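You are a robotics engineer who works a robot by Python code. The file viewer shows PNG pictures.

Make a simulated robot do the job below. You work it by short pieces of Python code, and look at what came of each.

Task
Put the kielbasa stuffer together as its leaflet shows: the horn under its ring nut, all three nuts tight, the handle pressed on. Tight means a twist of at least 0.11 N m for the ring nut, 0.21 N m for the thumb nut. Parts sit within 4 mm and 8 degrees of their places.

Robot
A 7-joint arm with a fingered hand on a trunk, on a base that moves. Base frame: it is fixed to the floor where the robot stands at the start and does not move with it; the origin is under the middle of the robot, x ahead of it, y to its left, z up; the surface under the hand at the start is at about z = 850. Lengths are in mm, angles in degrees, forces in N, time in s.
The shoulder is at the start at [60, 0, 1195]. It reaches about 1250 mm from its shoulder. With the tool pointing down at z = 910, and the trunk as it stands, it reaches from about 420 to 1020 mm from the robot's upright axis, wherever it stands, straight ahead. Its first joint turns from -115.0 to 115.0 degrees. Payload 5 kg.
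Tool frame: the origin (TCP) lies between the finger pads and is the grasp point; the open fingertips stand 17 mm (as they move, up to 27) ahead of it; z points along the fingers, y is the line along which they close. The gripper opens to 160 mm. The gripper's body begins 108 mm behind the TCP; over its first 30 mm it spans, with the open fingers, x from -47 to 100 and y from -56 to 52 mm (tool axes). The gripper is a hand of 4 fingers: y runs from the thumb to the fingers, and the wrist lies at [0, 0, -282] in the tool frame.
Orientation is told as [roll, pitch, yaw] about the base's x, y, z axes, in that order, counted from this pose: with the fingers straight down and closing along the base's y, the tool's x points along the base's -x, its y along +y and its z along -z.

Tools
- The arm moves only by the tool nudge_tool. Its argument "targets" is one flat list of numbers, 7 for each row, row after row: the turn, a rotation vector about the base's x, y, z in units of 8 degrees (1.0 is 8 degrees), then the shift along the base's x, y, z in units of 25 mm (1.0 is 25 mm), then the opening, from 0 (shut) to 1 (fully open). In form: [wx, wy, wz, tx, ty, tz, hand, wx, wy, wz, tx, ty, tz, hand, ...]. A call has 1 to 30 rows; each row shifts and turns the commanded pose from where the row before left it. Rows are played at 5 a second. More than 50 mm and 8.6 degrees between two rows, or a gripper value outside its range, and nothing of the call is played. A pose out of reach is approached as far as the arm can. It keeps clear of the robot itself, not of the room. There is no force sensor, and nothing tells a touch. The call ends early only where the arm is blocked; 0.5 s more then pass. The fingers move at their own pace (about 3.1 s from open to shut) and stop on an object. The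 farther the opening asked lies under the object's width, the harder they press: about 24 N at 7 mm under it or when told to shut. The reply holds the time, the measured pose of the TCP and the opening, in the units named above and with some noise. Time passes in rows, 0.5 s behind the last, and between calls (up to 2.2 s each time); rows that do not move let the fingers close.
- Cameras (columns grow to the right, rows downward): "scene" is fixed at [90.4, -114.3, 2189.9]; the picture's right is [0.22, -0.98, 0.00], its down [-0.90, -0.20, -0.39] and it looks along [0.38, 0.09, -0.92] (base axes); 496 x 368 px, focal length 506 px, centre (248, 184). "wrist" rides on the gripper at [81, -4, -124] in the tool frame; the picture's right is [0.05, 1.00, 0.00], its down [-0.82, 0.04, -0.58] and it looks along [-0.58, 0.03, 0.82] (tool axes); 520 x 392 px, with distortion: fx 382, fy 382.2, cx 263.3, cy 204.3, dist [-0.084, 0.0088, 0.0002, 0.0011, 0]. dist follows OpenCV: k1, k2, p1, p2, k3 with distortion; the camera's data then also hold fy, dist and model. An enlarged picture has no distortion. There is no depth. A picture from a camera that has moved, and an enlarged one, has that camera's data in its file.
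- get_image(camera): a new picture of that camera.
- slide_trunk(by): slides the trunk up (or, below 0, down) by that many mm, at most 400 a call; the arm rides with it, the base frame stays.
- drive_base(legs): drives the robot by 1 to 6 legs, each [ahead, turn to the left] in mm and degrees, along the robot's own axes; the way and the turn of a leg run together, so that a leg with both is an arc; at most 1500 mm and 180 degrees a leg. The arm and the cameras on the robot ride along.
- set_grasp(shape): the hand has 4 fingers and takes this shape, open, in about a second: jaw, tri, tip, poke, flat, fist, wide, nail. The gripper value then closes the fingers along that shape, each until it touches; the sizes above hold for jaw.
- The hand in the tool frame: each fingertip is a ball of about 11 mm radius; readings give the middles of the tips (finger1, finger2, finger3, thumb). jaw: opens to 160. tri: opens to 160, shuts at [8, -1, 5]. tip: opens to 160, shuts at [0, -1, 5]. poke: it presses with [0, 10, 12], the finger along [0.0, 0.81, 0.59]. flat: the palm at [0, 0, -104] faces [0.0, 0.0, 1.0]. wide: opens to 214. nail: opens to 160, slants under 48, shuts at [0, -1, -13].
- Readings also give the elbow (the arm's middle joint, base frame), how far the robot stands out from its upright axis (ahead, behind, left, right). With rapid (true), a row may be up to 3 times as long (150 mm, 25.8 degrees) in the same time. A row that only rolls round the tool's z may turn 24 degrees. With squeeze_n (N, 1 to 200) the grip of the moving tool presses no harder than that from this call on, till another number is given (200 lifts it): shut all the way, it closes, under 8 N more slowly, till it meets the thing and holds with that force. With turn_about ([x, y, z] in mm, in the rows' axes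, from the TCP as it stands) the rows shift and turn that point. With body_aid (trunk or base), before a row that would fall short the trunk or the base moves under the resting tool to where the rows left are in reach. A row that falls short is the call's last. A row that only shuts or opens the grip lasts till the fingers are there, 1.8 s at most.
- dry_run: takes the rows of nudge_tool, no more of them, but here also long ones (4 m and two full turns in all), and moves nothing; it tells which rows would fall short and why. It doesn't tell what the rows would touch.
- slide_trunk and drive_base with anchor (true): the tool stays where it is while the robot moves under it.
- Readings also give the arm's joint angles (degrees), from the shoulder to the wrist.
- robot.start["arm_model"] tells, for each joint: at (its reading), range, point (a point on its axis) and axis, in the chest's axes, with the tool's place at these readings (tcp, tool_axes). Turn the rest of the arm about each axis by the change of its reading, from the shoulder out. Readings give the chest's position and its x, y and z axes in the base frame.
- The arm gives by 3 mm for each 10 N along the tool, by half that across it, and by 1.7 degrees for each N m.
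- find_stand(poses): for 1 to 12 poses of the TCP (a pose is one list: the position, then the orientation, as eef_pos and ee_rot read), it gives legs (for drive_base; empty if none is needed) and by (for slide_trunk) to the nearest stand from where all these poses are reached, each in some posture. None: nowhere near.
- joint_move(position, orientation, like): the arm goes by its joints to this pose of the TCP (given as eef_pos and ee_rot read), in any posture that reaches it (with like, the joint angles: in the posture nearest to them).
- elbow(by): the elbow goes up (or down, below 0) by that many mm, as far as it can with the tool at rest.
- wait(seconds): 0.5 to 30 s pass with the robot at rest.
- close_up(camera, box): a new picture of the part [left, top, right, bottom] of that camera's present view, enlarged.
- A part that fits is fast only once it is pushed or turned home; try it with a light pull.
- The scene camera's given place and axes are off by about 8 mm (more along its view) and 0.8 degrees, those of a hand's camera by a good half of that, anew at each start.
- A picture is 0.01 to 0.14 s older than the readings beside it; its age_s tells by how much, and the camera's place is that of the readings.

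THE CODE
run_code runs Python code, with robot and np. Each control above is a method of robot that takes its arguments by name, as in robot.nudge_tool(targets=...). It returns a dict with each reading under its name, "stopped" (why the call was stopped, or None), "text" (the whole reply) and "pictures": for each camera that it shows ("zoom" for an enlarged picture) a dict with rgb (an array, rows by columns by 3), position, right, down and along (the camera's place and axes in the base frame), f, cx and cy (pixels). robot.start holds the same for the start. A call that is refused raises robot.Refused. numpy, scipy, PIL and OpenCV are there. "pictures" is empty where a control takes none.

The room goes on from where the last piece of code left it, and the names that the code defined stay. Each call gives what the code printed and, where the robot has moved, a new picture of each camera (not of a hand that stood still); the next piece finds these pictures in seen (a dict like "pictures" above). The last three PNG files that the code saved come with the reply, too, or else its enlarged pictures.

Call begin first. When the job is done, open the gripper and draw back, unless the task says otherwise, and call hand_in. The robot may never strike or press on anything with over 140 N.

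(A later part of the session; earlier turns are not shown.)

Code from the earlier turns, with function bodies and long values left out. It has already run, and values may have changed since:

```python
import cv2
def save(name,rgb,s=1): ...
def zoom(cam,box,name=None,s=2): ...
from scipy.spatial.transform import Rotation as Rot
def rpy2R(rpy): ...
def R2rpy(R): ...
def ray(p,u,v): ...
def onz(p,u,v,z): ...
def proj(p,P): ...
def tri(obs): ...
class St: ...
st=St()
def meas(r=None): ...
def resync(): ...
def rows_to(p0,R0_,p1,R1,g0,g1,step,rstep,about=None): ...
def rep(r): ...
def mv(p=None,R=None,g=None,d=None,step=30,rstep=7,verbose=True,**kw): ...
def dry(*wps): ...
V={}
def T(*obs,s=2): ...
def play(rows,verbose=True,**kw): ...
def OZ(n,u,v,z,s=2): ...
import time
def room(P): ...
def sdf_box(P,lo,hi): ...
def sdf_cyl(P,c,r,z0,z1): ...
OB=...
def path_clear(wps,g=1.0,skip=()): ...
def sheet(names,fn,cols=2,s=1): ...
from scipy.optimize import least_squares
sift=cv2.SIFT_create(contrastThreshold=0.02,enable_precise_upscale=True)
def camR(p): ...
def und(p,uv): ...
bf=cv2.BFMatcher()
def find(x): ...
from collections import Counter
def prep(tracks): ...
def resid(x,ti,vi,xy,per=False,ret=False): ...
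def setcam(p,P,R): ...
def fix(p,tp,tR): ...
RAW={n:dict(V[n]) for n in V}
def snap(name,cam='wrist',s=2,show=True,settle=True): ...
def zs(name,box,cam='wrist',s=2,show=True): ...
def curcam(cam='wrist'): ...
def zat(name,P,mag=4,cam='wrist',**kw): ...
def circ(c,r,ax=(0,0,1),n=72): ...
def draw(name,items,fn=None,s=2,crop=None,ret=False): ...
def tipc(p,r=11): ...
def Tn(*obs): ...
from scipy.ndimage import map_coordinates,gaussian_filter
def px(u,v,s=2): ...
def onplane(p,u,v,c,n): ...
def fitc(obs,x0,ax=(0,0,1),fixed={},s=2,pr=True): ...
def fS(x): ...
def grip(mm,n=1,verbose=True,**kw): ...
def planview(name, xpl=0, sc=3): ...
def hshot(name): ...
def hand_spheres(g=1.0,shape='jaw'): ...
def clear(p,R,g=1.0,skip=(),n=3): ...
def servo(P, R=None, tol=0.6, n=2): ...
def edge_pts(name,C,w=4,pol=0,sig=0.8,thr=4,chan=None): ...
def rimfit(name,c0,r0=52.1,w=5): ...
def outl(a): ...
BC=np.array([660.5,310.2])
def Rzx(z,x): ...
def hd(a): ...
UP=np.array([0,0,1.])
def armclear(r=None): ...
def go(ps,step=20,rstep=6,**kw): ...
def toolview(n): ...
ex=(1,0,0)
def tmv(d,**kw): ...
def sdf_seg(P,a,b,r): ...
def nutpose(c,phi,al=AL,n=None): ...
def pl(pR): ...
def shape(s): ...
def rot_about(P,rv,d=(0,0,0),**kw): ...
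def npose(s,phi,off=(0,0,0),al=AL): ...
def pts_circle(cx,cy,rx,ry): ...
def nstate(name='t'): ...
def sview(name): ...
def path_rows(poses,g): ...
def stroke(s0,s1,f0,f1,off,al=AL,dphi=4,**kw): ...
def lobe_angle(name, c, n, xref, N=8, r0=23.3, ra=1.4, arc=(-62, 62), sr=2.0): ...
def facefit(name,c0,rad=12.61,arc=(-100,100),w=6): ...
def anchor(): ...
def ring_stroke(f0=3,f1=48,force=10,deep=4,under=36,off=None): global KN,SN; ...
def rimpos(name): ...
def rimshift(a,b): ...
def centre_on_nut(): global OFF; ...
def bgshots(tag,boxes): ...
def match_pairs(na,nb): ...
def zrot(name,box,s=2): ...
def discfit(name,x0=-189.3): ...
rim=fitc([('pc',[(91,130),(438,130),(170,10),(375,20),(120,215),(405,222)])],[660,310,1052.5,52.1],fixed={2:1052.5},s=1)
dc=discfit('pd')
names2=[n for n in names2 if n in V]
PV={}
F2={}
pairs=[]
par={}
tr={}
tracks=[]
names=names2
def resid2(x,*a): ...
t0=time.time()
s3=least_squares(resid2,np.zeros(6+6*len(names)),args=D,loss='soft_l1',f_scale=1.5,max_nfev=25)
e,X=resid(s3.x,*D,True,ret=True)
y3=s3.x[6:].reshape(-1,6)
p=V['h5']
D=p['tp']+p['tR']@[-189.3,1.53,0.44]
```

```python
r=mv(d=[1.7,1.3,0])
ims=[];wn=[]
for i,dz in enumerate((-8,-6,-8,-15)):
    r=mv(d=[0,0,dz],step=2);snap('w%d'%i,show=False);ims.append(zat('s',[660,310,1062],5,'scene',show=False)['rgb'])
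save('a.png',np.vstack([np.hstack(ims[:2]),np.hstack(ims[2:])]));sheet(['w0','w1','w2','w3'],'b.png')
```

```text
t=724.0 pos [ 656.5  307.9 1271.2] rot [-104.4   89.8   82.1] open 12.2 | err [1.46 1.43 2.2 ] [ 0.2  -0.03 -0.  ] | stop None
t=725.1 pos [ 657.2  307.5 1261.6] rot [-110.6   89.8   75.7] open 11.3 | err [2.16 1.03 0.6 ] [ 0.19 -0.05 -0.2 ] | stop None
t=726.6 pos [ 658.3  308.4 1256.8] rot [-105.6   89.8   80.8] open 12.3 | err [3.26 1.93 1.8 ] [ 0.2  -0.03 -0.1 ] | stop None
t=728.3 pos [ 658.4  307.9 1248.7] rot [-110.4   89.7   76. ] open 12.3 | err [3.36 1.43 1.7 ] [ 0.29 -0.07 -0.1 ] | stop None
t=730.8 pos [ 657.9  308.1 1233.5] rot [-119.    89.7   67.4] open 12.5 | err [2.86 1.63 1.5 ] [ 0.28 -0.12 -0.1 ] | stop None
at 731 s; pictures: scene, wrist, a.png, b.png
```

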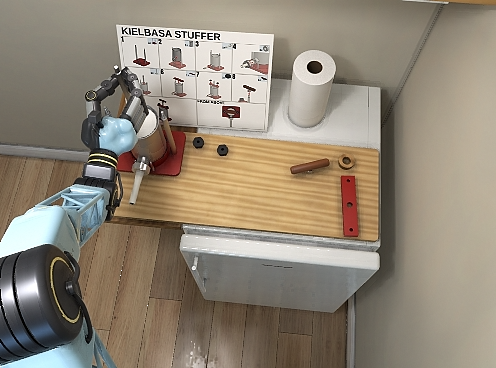

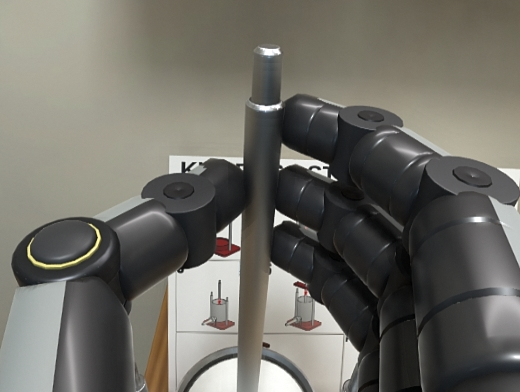

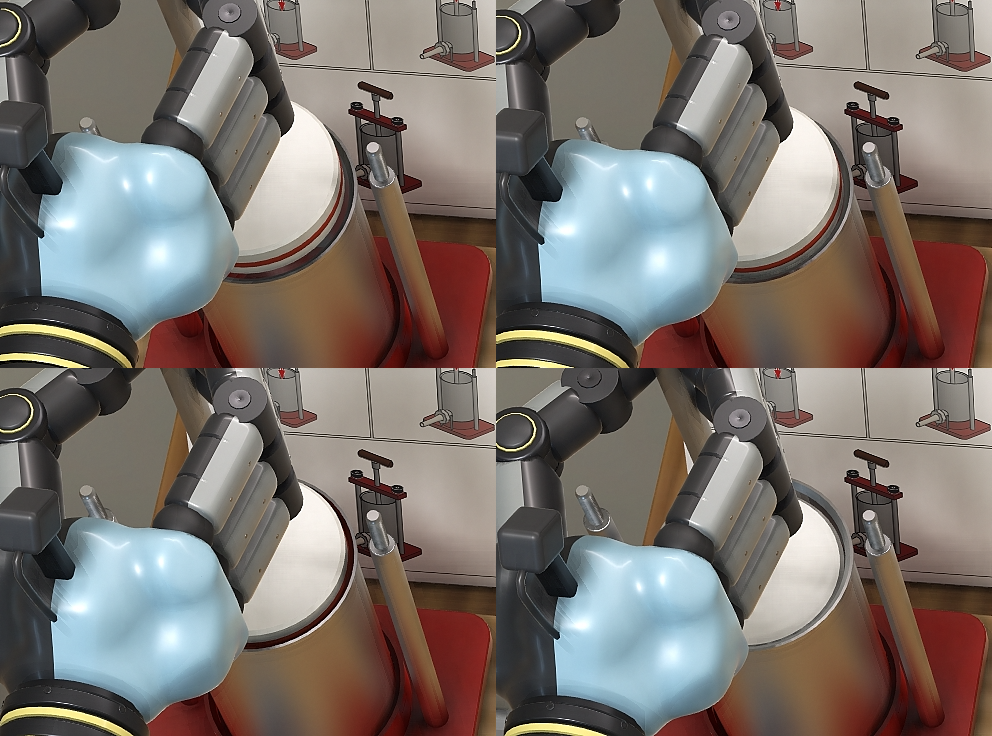

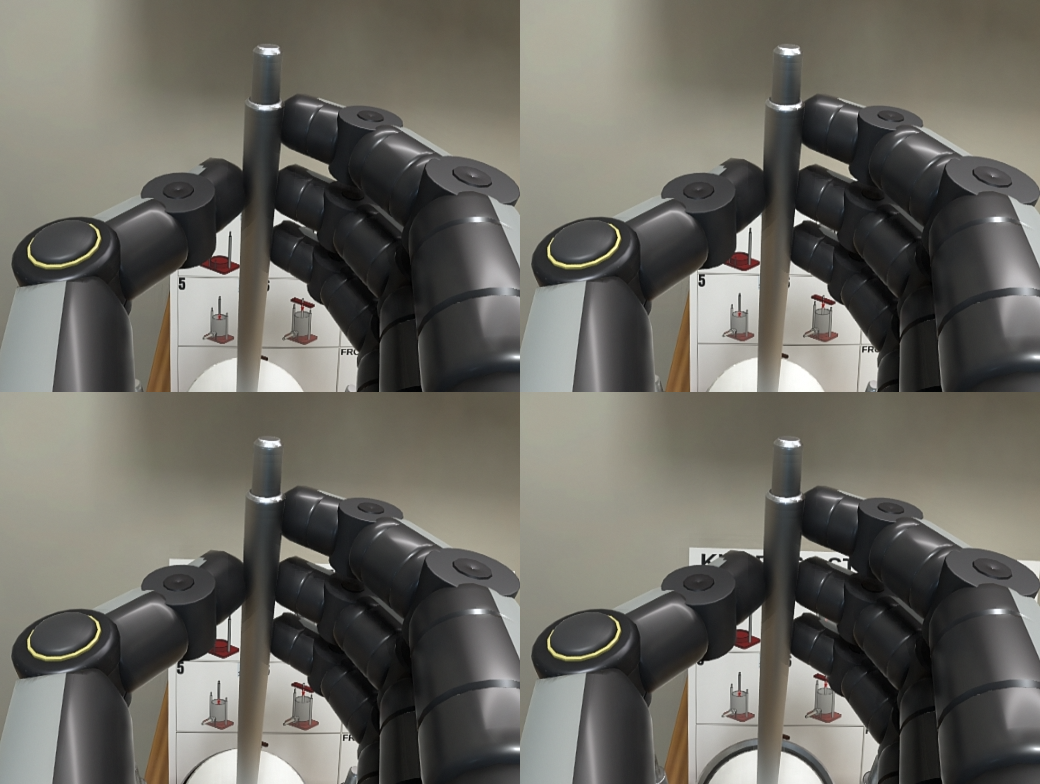

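```python
r=mv(d=[0,0,-55],step=5);snap('w0',show=False)
r=mv(d=[0,0,-55],step=5);snap('w1',show=False)
def rodtop(name):
    g=V[name]['rgb'].astype(float).mean(2)[:,258:274].mean(1);d=np.diff(gaussian_filter(g,0.8))[85:115];return 85+d.argmax()
print(rodtop('w0'),rodtop('w1'))
for i in range(7):
    r=mv(d=[0,0,-2],step=1,verbose=False);p=snap('w2',show=False);print(st.p[2],p['tp'][2]-st.p[2],p['tp'],rodtop('w2'))
    if p['tp'][2]-st.p[2]>3.2 or rodtop('w2')<rodtop('w1')-2: break
sheet(['w0','w1','w2'],'b.png')
```

```text
t=733.7 pos [ 658.6  307.4 1179.5] rot [-121.1   89.8   65.3] open 12.5 | err [3.56 0.93 2.5 ] [ 0.18 -0.08 -0.1 ] | stop None
t=736.8 pos [ 657.5  307.1 1124.5] rot [-122.3   89.7   64.1] open 12.6 | err [2.46 0.63 2.5 ] [ 0.27 -0.13 -0.1 ] | stop None
105 105
1120.0 0.5411658045459262 [ 656.31  307.46 1120.54] 105
1118.0 0.3055072325646506 [ 656.07  308.41 1118.31] 105
1116.0 1.174434943427059 [ 656.92  309.23 1117.17] 105
1114.0 0.5628950694049308 [ 657.4   308.24 1114.56] 105
1112.0 2.4267991654337493 [ 657.51  307.54 1114.43] 104
1110.0 4.143111892116167 [ 657.18  307.75 1114.14] 103
at 744 s; pictures: scene, wrist, b.png
```

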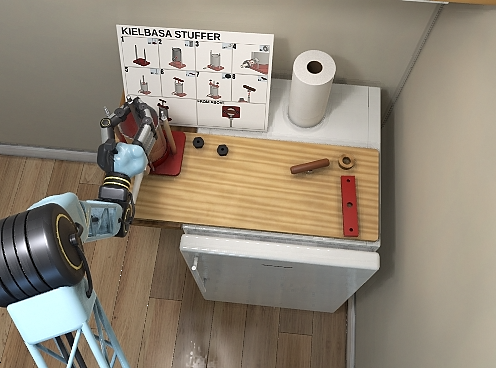

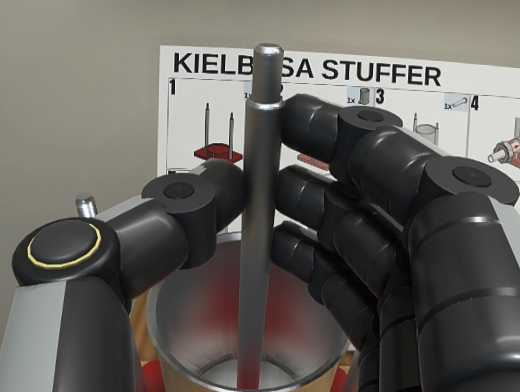

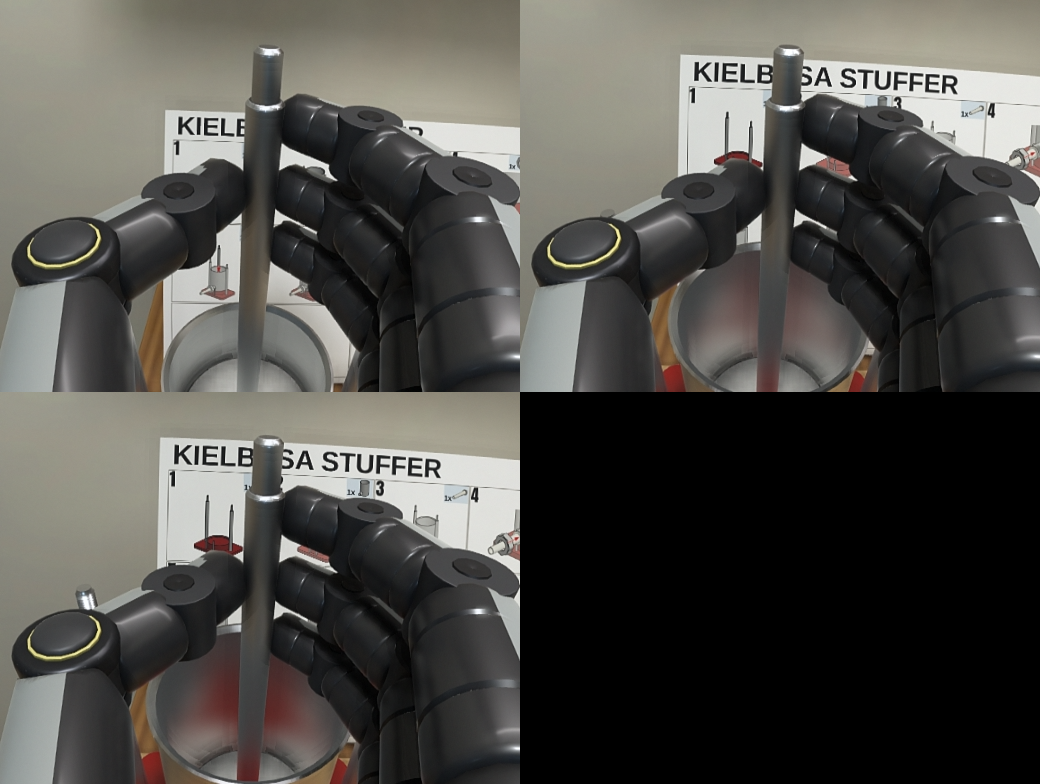

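```python
r=mv(d=[0,0,3],step=1.5)
grip(28,2)
r=mv(d=-hd(6.5)*70,step=7)
OB['rod']=lambda P:sdf_cyl(P,BC,7,900,1173)
print(anchor())
r=mv(d=[-20,-2,40],step=8)
snap('a1');zat('a1s',[640,308,1050],3.2,'scene')
```

```text
t=744.9 pos [ 657.   307.6 1114.5] rot [-123.5   89.7   62.9] open 12.4 | err [1.96 1.13 1.5 ] [ 0.27 -0.14 -0.1 ] | stop None
open 29.2 [[30.7, 23.9, 5.8], [0.1, 23.9, 6.8], [-29.8, 24.3, 5.9], [0.4, -26.8, 4.7]]
t=749.1 pos [ 586.2  300.4 1114.5] rot [-111.2   89.7   75.1] open 29.2 | err [0.71 1.85 1.5 ] [ 0.29 -0.08 -0.2 ] | stop None
[1.39 1.78 0.55]
t=750.9 pos [ 567.6  298.1 1155.3] rot [-104.    89.8   82.3] open 29.2 | err [1.27 0.48 1.97] [ 0.09  0.02 -0.11] | stop None
at 751 s; pictures: scene, wrist, a1.png, a1s.png
```

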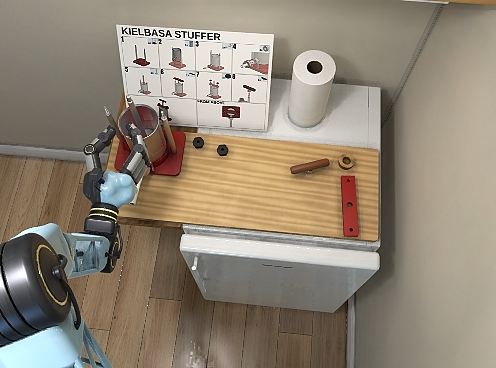

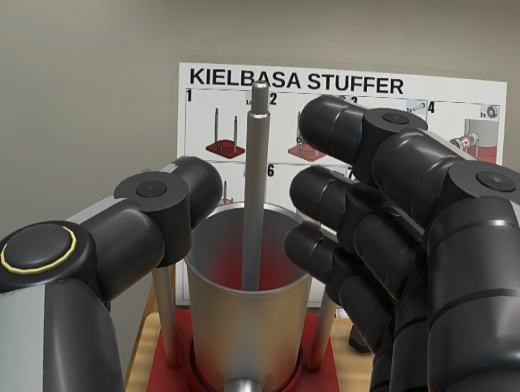

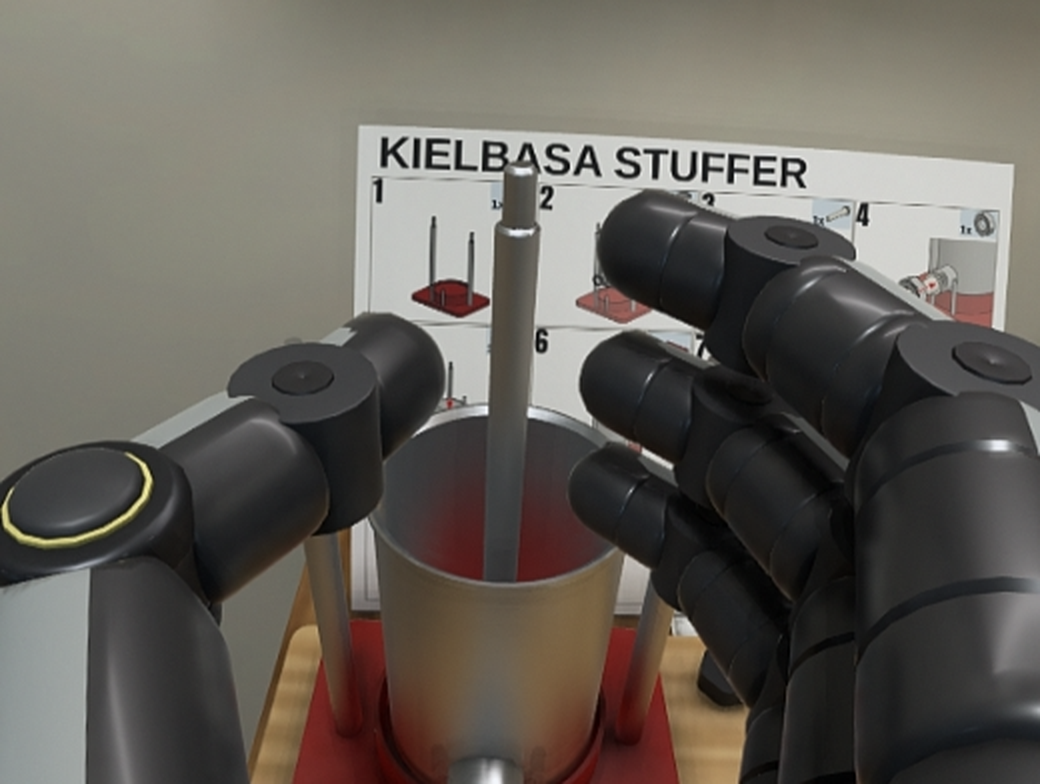

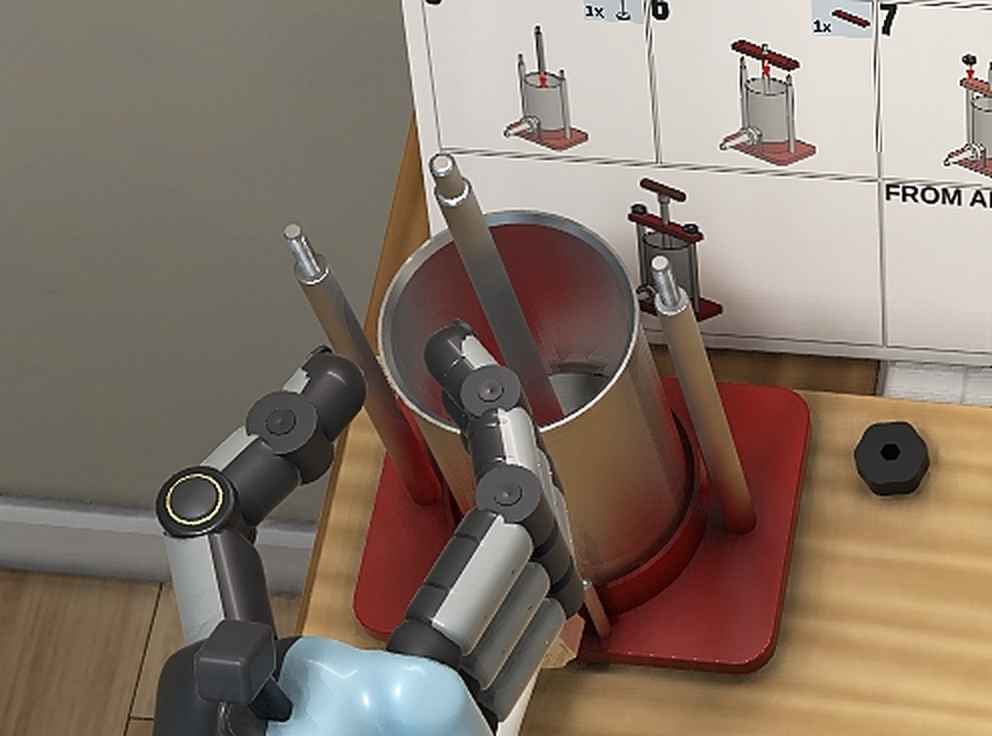

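```python
print('rod top',T(('a1',520,166),('a1s',443,165)))
grip(56,2)
BR=np.array([618.8,-276.6]);Rb=rpy2R([0,0,-168.8])
def barR(tilt): return Rot.from_rotvec(hd(96.5)*-tilt,degrees=True).as_matrix()@rpy2R([0,0,-83.5])
print(barR(8)[:,2])
ps=[([540,200,1150],Rzx(hd(6.5)-0.8*UP,UP)),([560,0,1080],[0,0,-168.8]),([*BR,1000],Rb),([*BR,930],Rb)]
rest=[([*BR,883],Rb),([*BR,1000],Rb),([560,0,1120],[0,0,-120]),([560,200,1205],barR(10)),([*BC,1205],barR(10)),([*BC,1170],barR(7)),([*BC,1135],barR(0)),([*BC,1099],barR(0))]
path_clear(ps+rest,g=50/160);r=dry(*ps,*rest)
```

```text
rod top (array([ 658.96,  308.31, 1171.8 ]), [0.31, 0.31])
open 56.1 [[29.9, 37.6, 6.4], [-0.4, 37.9, 6.4], [-31.0, 38.2, 6.4], [-0.2, -40.2, 4.4]]
[ 0.14  0.02 -0.99]
[ 540.  200. 1150.] [(71, 'barrel', 6), (78, 'rod', 21), (79, 'postR', 6)]
[ 560.    0. 1080.] [(115, 'postR', 21), (117, 'barrel', 21), (122, 'rod', 21)]
[ 618.8 -276.6 1000. ] [(102, 'bar', 16), (106, 'rwall', 8), (117, 'board', 6)]
[ 618.8 -276.6  930. ] [(37, 'bar', 16), (47, 'board', 6), (83, 'fridge', 6)]
[ 618.8 -276.6  883. ] [(0, 'board', 6), (7, 'bar', 16), (52, 'fridge', 6)]
[ 618.8 -276.6 1000. ] [(0, 'board', 6), (7, 'bar', 16), (52, 'fridge', 6)]
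[ 560.    0. 1120.] [(102, 'bar', 16), (106, 'rwall', 8), (117, 'board', 6)]
[ 560.  200. 1205.] [(89, 'rod', 17), (102, 'postR', 16), (131, 'shelf', 0)]
[ 660.5  310.2 1205. ] [(21, 'rod', 16), (28, 'shelf', 0), (86, 'postR', 6)]
[ 660.5  310.2 1170. ] [(18, 'rod', 21), (23, 'shelf', 0), (66, 'postL', 16)]
[ 660.5  310.2 1135. ] [(18, 'rod', 21), (19, 'shelf', 0), (41, 'postL', 16)]
[ 660.5  310.2 1099. ] [(6, 'rod', 3), (22, 'shelf', 0), (28, 'barrel', 6)]
every row is in reach
fingertips at the last pose, as now bent (base frame): [[696.0, 345.0, 1094.0], [700.0, 315.0, 1094.0], [703.0, 286.0, 1094.0], [622.0, 307.0, 1096.0]]
at 753 s; pictures: scene, wrist
```

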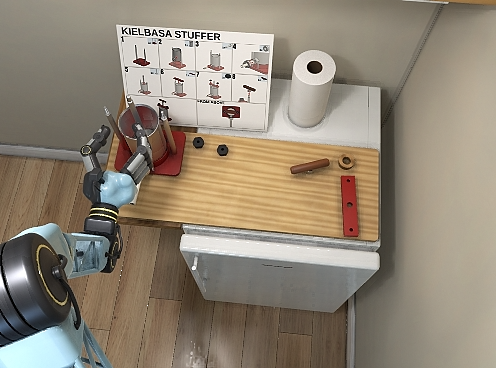

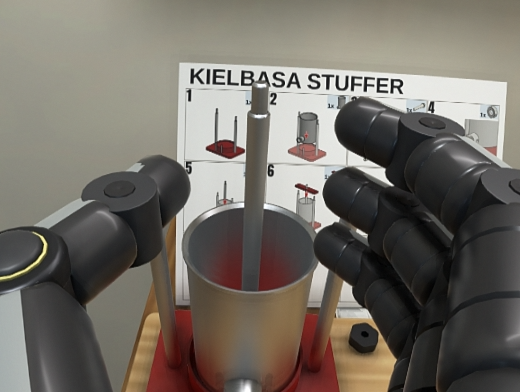

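```python
go(ps,step=18);print(anchor())
p=snap('t',show=False)
B3=[np.r_[BR+hd(11.2)[:2]*s,879.2] for s in (-72.1,0,72.1)]
draw('t',[circ(B3[0],5),circ(B3[1],8.15),circ(B3[2],5)])
```

```text
t=754.9 pos [ 541.4  201.1 1150.1] rot [  -0.1   51.5 -173.4] open 55.9 | err [1.4 1.1 0.1] [ 0.08 -0.15  0.18] | stop None
    elbow [27.8, 81.1, 1672.6] [-33.0, 13.7, -11.6, 130.3, 35.5, -17.0, 67.2] [(333, 'rod'), (353, 'postR'), (359, 'barrel')]
t=757.8 pos [ 560.3    0.6 1081.6] rot [  -0.1   -0.1 -168.9] open 56.2 | err [0.3 0.6 1.6] [ 0.08  0.12 -0.1 ] | stop None
    elbow [175.5, 124.7, 1585.6] [-29.3, 34.8, -40.2, 98.8, 26.5, 56.4, 57.7] [(156, 'shelf'), (306, 'postR'), (316, 'rod')]
t=761.6 pos [ 621.4 -275.9 1001.6] rot [  -0.1    0.  -168.9] open 56.2 | err [2.6 0.7 1.6] [ 0.1   0.02 -0.1 ] | stop None
    elbow [295.9, -20.3, 1488.9] [-0.8, 49.9, -35.1, 80.9, 31.0, 59.1, 37.7] [(125, 'rwall'), (193, 'shelf'), (282, 'towel')]
t=762.8 pos [ 620.7 -276.   930.5] rot [   0.     0.  -168.9] open 56.2 | err [1.9 0.6 0.5] [-0.  -0.  -0.1] | stop None
    elbow [316.2, -32.2, 1458.6] [0.7, 54.3, -32.5, 81.9, 32.9, 53.6, 36.4] [(126, 'rwall'), (239, 'shelf'), (244, 'towel')]
[2.08 0.03 0.72]
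at 763 s; pictures: scene, wrist, t.png
```

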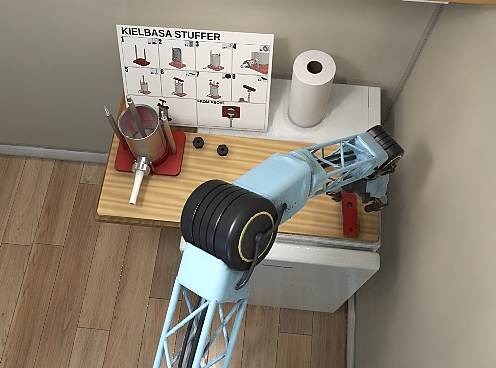

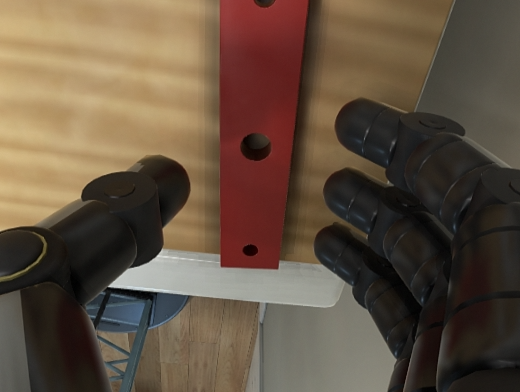

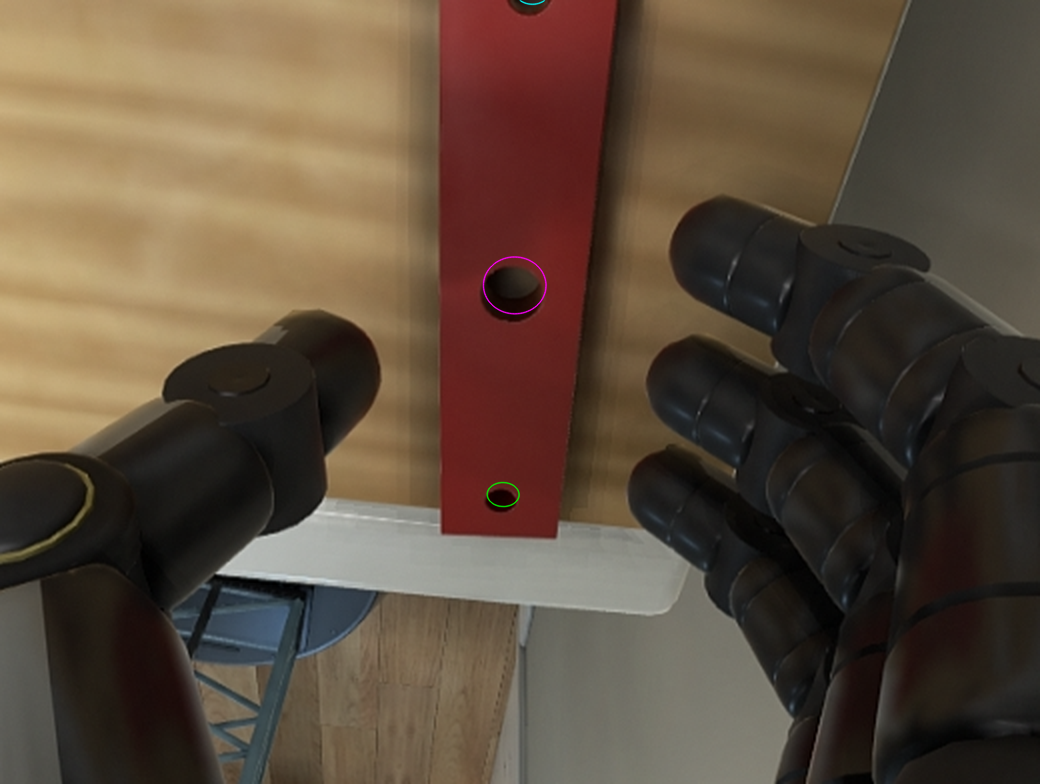

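```python
m_=OZ('t',511,293,879.2);f_=OZ('t',500,500,879.2);print(m_,f_,np.degrees(np.arctan2(*(m_-f_)[1::-1])))
r=mv([m_[0],m_[1],890],Rb,step=6);print(anchor())
r=mv([m_[0],m_[1],882.5],Rb,step=2);p=snap('ga',show=False);print(p['tp'],r['fingertips'])
for w in (44,37,29):
    grip(w,2,squeeze_n=24);snap('g%d'%w,show=False)
sheet(['ga','g44','g37','g29'],'a.png')
```

```text
[ 616.49 -276.31  879.2 ] [ 545.49 -290.37  879.2 ] 11.202009547666936
t=765.1 pos [ 618.2 -274.7  890.1] rot [   0.     0.  -168.9] open 56.2 | err [1.71 1.61 0.1 ] [-0.  -0.  -0.1] | stop None
[1.24 1.37 0.46]
t=766.1 pos [ 616.2 -277.7  885. ] rot [   0.     0.  -168.9] open 56.1 | err [-0.29 -1.39  2.5 ] [-0.  -0.  -0.1] | stop None
[ 616.18 -277.79  884.03] [[30.1, 39.2, 5.7], [-0.4, 37.9, 6.4], [-31.0, 38.2, 6.4], [-0.2, -40.2, 4.4]]
open 43.1 [[30.8, 31.5, 5.5], [-0.4, 32.4, 6.3], [-30.4, 30.7, 7.2], [-0.8, -32.4, 2.8]]
open 36.2 [[29.8, 28.7, 6.2], [-0.6, 28.3, 5.6], [-29.9, 30.4, 6.7], [-0.2, -30.7, 4.4]]
open 35.1 [[29.8, 27.8, 6.6], [0.0, 29.0, 6.4], [-29.3, 28.4, 5.5], [0.0, -28.2, 3.0]]
at 772 s; pictures: scene, wrist, a.png
```

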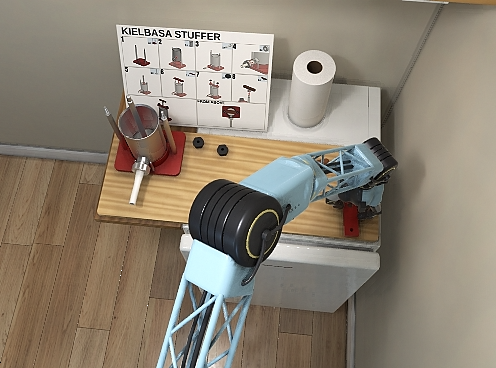

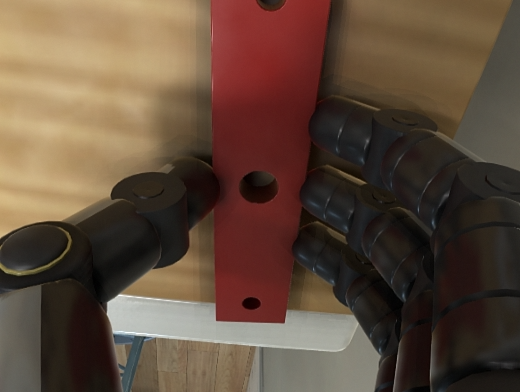

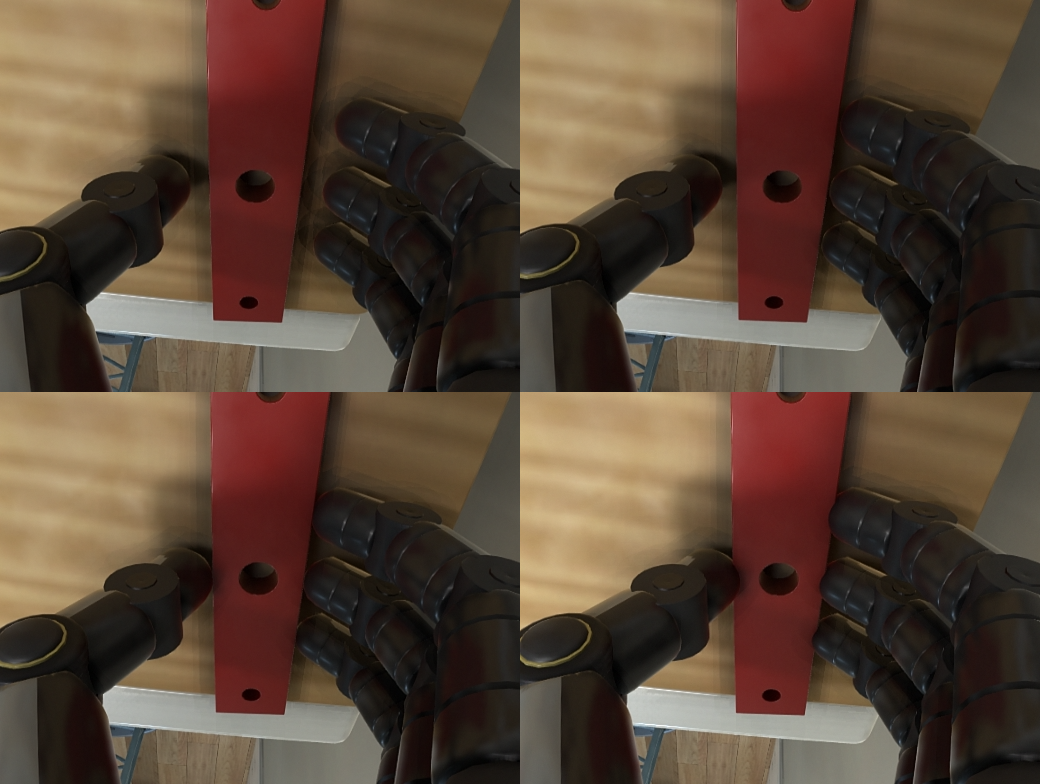

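```python
import inspect
print(st.p, R2rpy(st.R), st.g)
print({k:v for k,v in st.last.items() if k not in('pictures','text')})
```

```text
[ 616.49 -276.31  882.5 ] [  -0.     0.  -168.8] 0.18125
{'stopped': None, 'clock': 771.5, 'eef_pos': [616.8, -277.1, 884.3], 'ee_rot': [0.0, 0.0, -168.8], 'opening': 35.1, 'shape': 'jaw', 'fingertips': [[29.8, 27.8, 6.6], [0.0, 29.0, 6.4], [-29.3, 28.4, 5.5], [0.0, -28.2, 3.0]], 'joint angles': [1.7, 57.0, -30.7, 82.8, 34.2, 49.7, 35.3], 'elbow': [328.9, -34.8, 1436.6], 'trunk travel left (down, up)': [-551.0, 439.0], 'robot x, y, heading': [-168.8, 1.0, -0.6], 'stands out': [893.0, 310.0, 350.0, 357.0], 'chest position': [-170.2, 0.9, 1195.7], 'chest axes': [[1.0, -0.0049, 0.0], [0.0049, 1.0, 0.0], [0.0, 0.0, 1.0]]}
at 772 s; pictures: none, as the robot has not moved
```

```python
snap('b0')
mv(d=[0,0,6],step=2)
mv(d=[0,0,8],step=3)
snap('b1');print(st.last['opening'],st.last['fingertips'])
zs('b1s',[250,150,400,262],'scene')
```

```text
t=773.1 pos [ 615.6 -276.9  888.3] rot [  -0.1    0.  -168.8] open 35.1 | err [-0.89 -0.59 -0.2 ] [0.1  0.02 0.  ] | stop None
t=774.1 pos [ 615.6 -277.8  896.5] rot [  -0.1    0.  -168.8] open 35.1 | err [-0.89 -1.49  0.  ] [0.1  0.02 0.  ] | stop None
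34.5 [[29.8, 27.8, 6.6], [0.0, 29.0, 6.4], [-29.3, 28.4, 5.5], [0.2, -27.6, 3.8]]
at 775 s; pictures: scene, wrist, b0.png, b1.png, b1s.png
```

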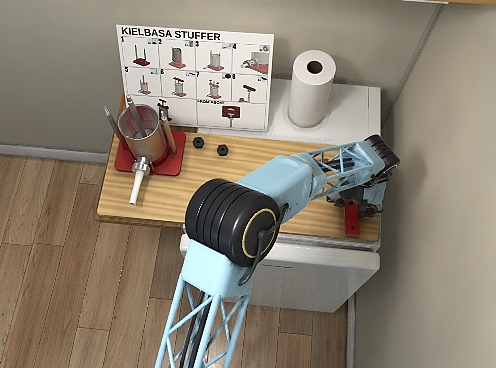

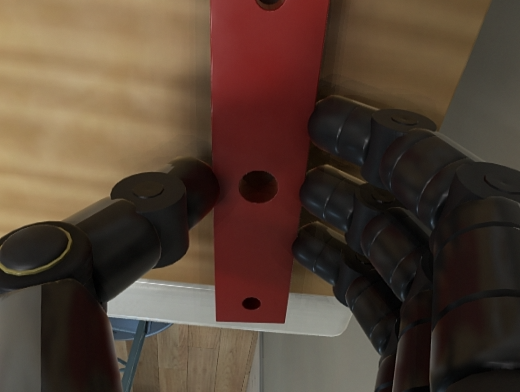

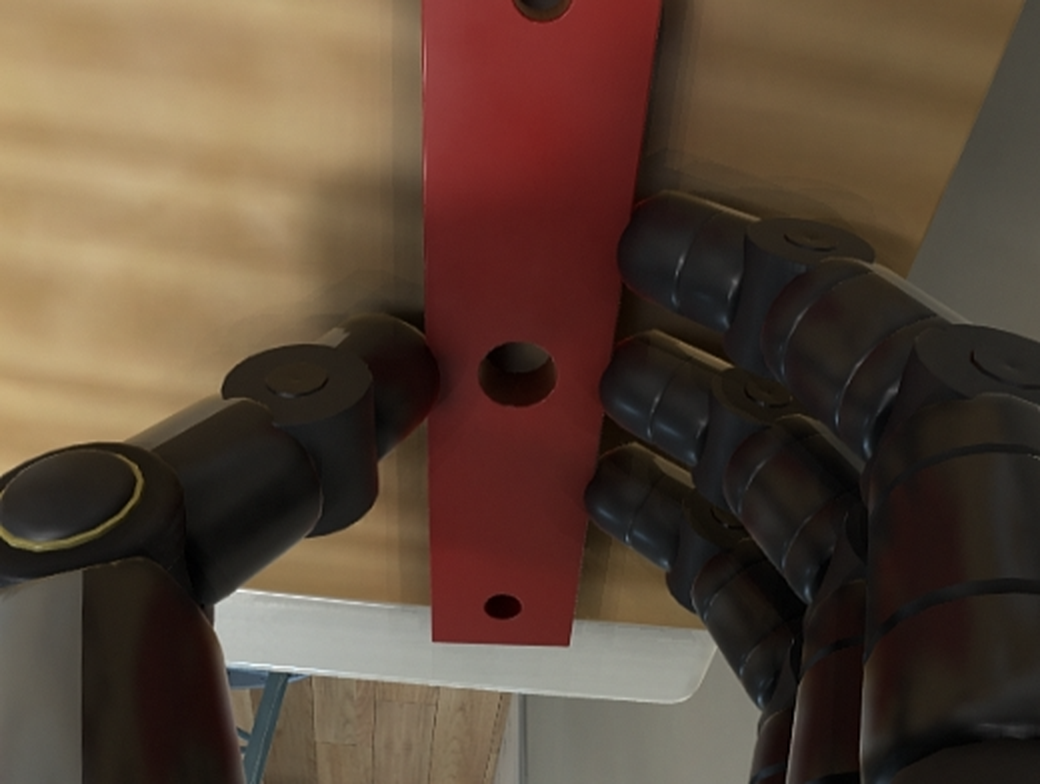

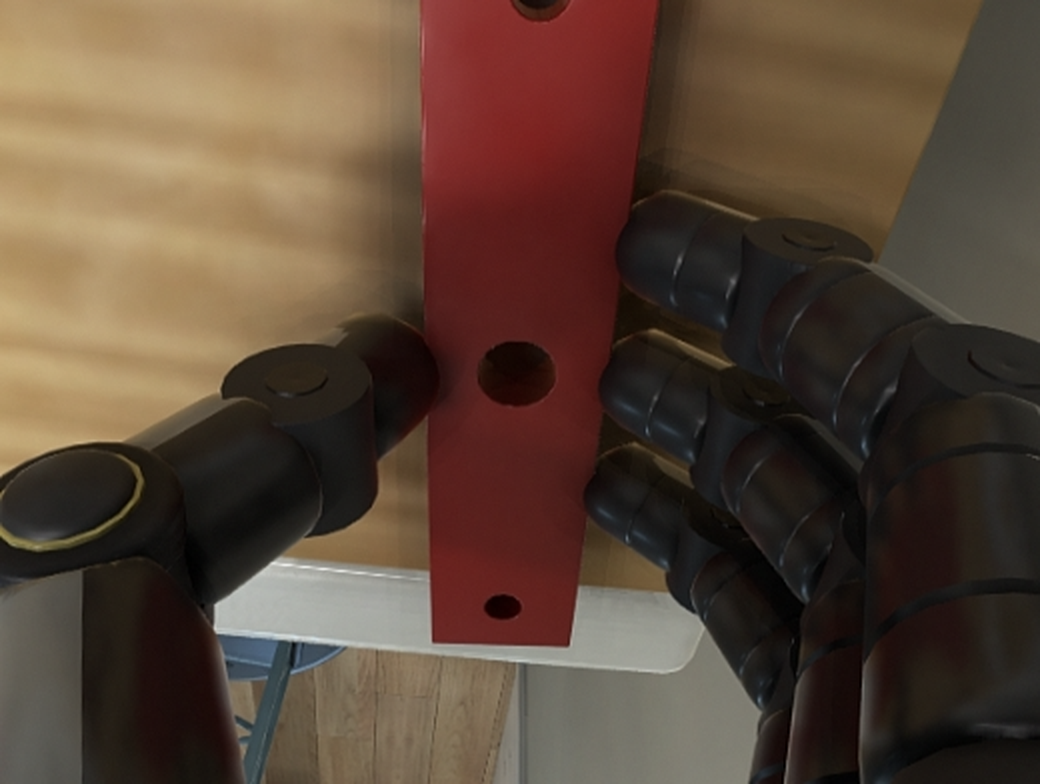

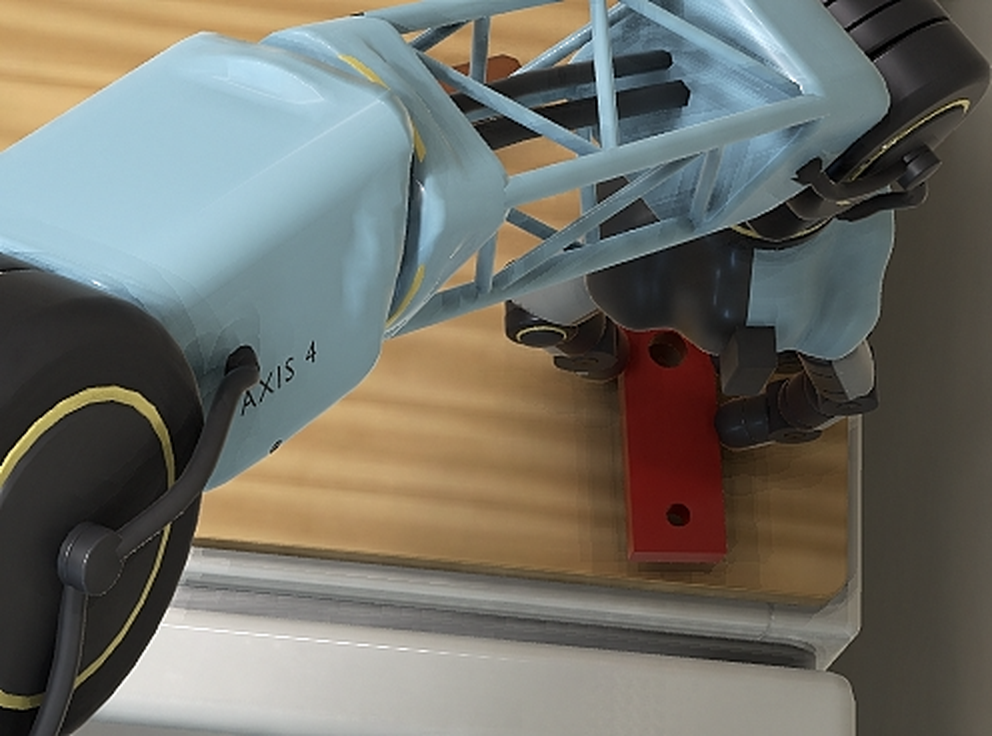

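```python
tv=toolview('b1')
# corner / hole features (2x px)
obs=[('mid',516,373),('far',502.5,607),('c1',433,643),('c2',570,645)]
for n,u,v in obs:
    print(n,[np.round(OZ(tv,u,v,z),1) for z in (4,5,6)])
for u,v in [(421,20),(425,200),(428,450),(432,620),(658,20),(632,200),(590,460),(572,620)]:
    print(u,v,np.round(OZ(tv,u,v,5),1))
print(np.round(OZ(tv,540,21,5),1),np.round(OZ(tv,511,0,5),1),np.round(OZ(tv,571,0,5),1))
zs('b1a',[215,150,215+87,150+65.5]);zs('b1b',[205,275,205+87,275+65.5])
```

```text
mid [array([1.3, 0.1, 4. ]), array([0.6, 0.2, 5. ]), array([-0. ,  0.2,  6. ])]
far [array([-71.3,   0.4,   4. ]), array([-72.5,   0.4,   5. ]), array([-73.7,   0.5,   6. ])]
c1 [array([-87.4, -18. ,   4. ]), array([-88.7, -18.1,   5. ]), array([-90. , -18.3,   6. ])]
c2 [array([-86.2,  19.6,   4. ]), array([-87.5,  19.8,   5. ]), array([-88.8,  19.9,   6. ])]
421 20 [ 67.  -18.7   5. ]
425 200 [ 36.8 -18.3   5. ]
428 450 [-20.8 -18.4   5. ]
432 620 [-78.9 -18.3   5. ]
658 20 [69.3 19.4  5. ]
632 200 [38.9 19.2  5. ]
590 460 [-21.6  18.1   5. ]
572 620 [-76.8  19.3   5. ]
[67.9  0.4  5. ] [70.7 -4.4  5. ] [71.3  5.1  5. ]
at 775 s; pictures: b1a.png, b1b.png
```

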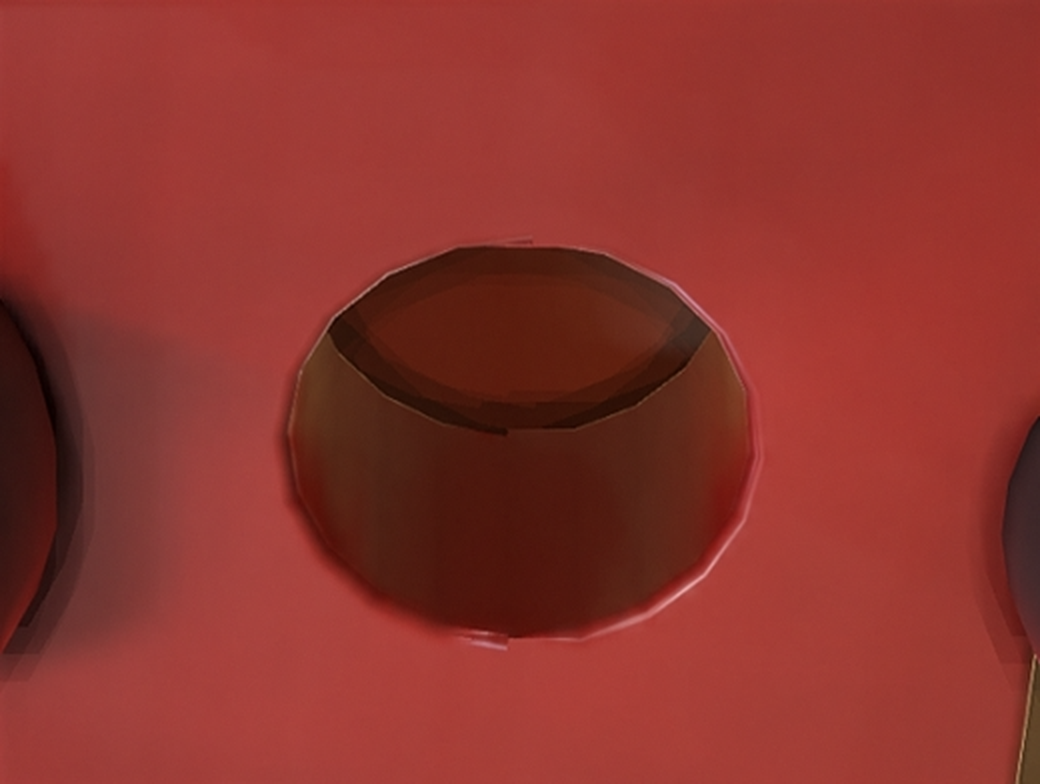

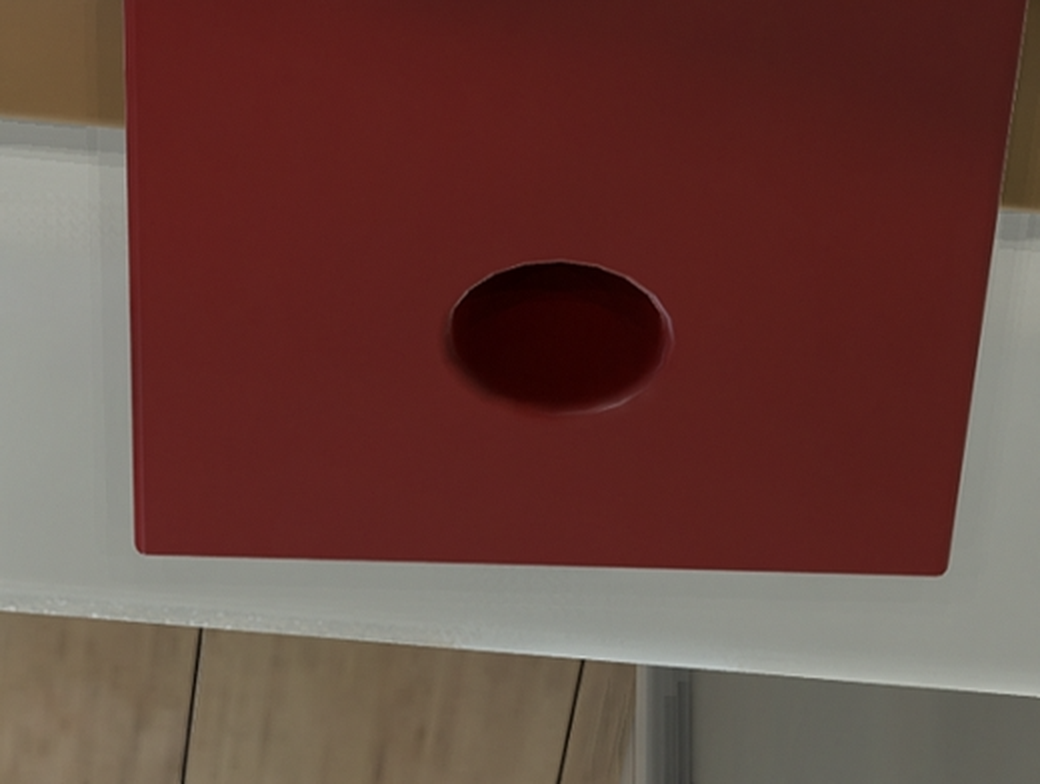

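```python
wps=[([*BR,1000],Rb),([560,0,1120],rpy2R([0,0,-120])),([560,200,1205],barR(10)),([600,300,1205],barR(10))]
print(BR,R2rpy(Rb))
print(dry(*wps))
try: print(path_clear(wps,st.g))
except Exception as e: print(e)
```

```text
[ 618.8 -276.6] [   0.     0.  -168.8]
every row is in reach
fingertips at the last pose, as now bent (base frame): [[625.0, 332.0, 1205.0], [629.0, 303.0, 1205.0], [632.0, 273.0, 1205.0], [573.0, 296.0, 1197.0]]
{'stopped': None, 'text': 'every row is in reach\nfingertips at the last pose, as now bent (base frame): [[625.0, 332.0, 1205.0], [629.0, 303.0, 1205.0], [632.0, 273.0, 1205.0], [573.0, 296.0, 1197.0]]', 'every row is in reach': '', 'fingertips at the last pose, as now bent (base frame)': [[625.0, 332.0, 1205.0], [629.0, 303.0, 1205.0], [632.0, 273.0, 1205.0], [573.0, 296.0, 1197.0]], 'pictures': {}}
[ 618.8 -276.6 1000. ] [(4, 'bar', 16), (13, 'board', 16), (57, 'fridge', 6)]
[ 560.    0. 1120.] [(100, 'bar', 16), (110, 'rwall', 8), (117, 'board', 6)]
[ 560.  200. 1205.] [(94, 'rod', 17), (107, 'postR', 16), (131, 'shelf', 0)]
[ 600.  300. 1205.] [(31, 'rod', 11), (89, 'shelf', 0), (94, 'postR', 6)]
None
at 775 s; pictures: scene, wrist
```

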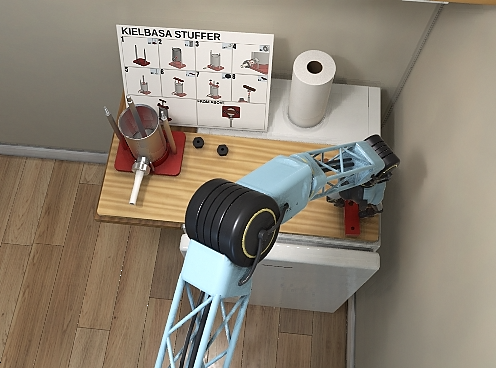

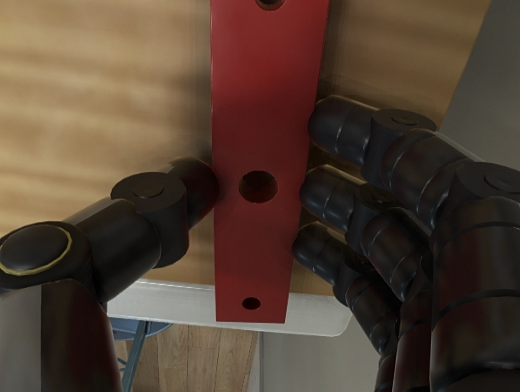

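```python
mv(d=[0,0,30],step=8)
ok=go(wps[:3],step=15,rstep=4)
snap('b2');print(st.last['opening'],st.last['fingertips'])
```

```text
t=775.7 pos [ 616.7 -277.6  927.6] rot [  -0.1    0.  -168.9] open 33.7 | err [ 0.21 -1.29  1.1 ] [ 0.1   0.02 -0.1 ] | stop None
t=777.2 pos [ 620.  -278.4 1001.3] rot [  -0.1    0.  -168.8] open 33.7 | err [ 1.2 -1.8  1.3] [0.1  0.02 0.  ] | stop None
    elbow [294.9, -24.0, 1493.0] [-0.4, 49.7, -34.6, 81.2, 30.6, 58.6, 37.7] [(123, 'rwall'), (194, 'shelf'), (283, 'towel')]
t=781.9 pos [ 560.6    0.3 1119. ] rot [   0.1   -0.2 -120.1] open 33.7 | err [ 0.6  0.3 -1. ] [-0.22  0.01 -0.1 ] | stop None
    elbow [157.4, 79.9, 1614.4] [-21.3, 29.3, -28.3, 97.2, 15.7, 57.6, 17.4] [(137, 'shelf'), (333, 'postR'), (336, 'rod')]
t=785.4 pos [ 561.1  198.8 1204.8] rot [  9.9   0.  -83.7] open 34.0 | err [ 1.1 -1.2 -0.2] [-0.01  0.1  -0.2 ] | stop None
    elbow [92.3, 110.2, 1643.7] [-31.9, 21.9, -18.7, 95.1, 6.7, 54.4, 4.9] [(142, 'shelf'), (304, 'rod'), (351, 'postR')]
34.0 [[29.9, 26.9, 5.4], [-0.5, 26.6, 6.1], [-29.6, 26.9, 4.9], [-0.5, -28.9, 4.1]]
at 786 s; pictures: scene, wrist, b2.png
```

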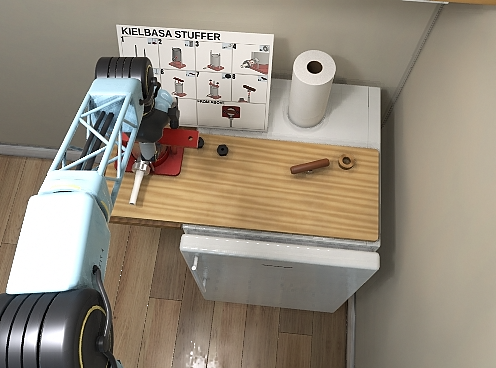

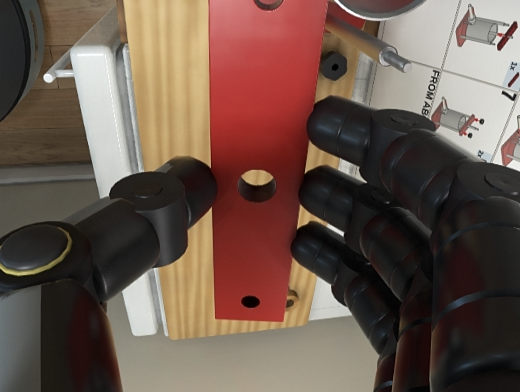

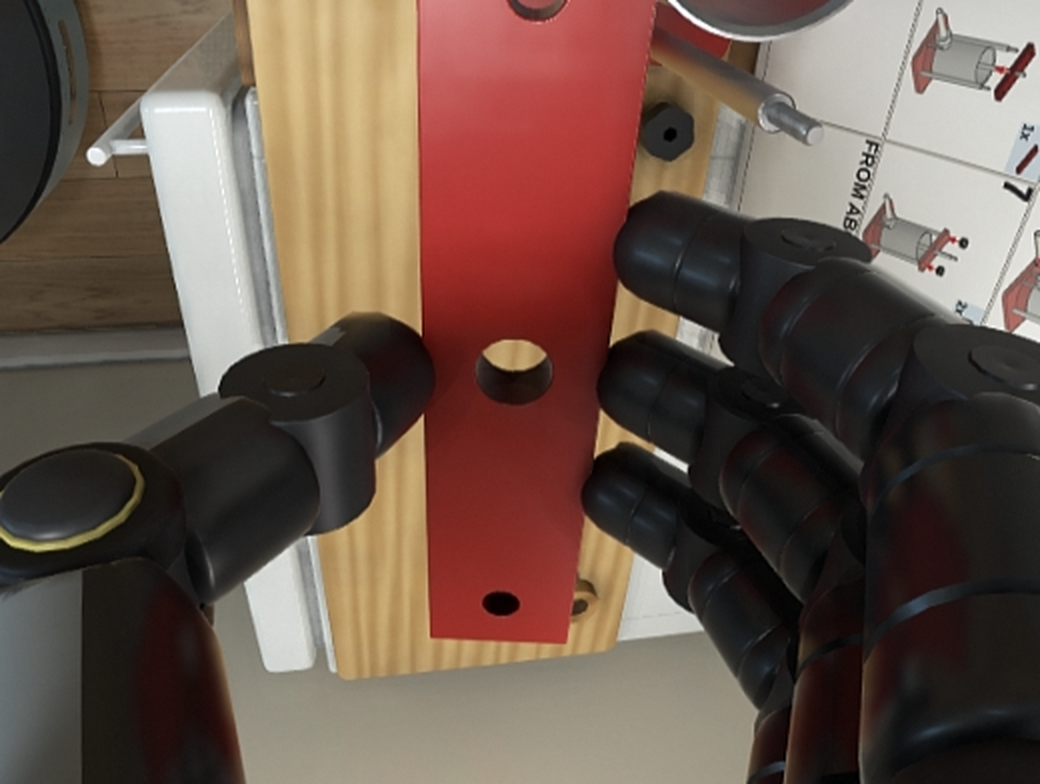

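```python
RT=np.array([659.0,308.3,1171.8]);SR=np.array([668.9,238.9,1108]);SL=np.array([652.7,381.5,1108])
go([([600,270,1205],barR(10))],step=15)
snap('b3',show=False);draw('b3',[circ(RT,5),circ(SR,4),circ(SL,4)])
go([([625,268,1205],barR(10))],step=15)
snap('b4',show=False);draw('b4',[circ(RT,5),circ(SR,4),circ(SL,4)])
```

```text
t=787.7 pos [ 600.7  268.5 1205.6] rot [  9.9   0.  -83.7] open 34.0 | err [ 0.7 -1.5  0.6] [-0.01  0.1  -0.2 ] | stop None
    elbow [126.2, 146.0, 1615.5] [-34.9, 28.8, -18.8, 84.6, 8.0, 58.5, 8.8] [(95, 'shelf'), (275, 'rod'), (337, 'postR')]
t=789.1 pos [ 626.2  265.7 1205.2] rot [  9.7   0.  -83.6] open 34.0 | err [ 1.2 -2.3  0.2] [-0.03  0.3  -0.1 ] | stop None
    elbow [146.1, 149.9, 1601.0] [-33.2, 31.3, -18.4, 80.3, 8.7, 60.3, 7.8] [(69, 'shelf'), (268, 'rod'), (330, 'postR')]
at 790 s; pictures: scene, wrist, b3.png, b4.png
```

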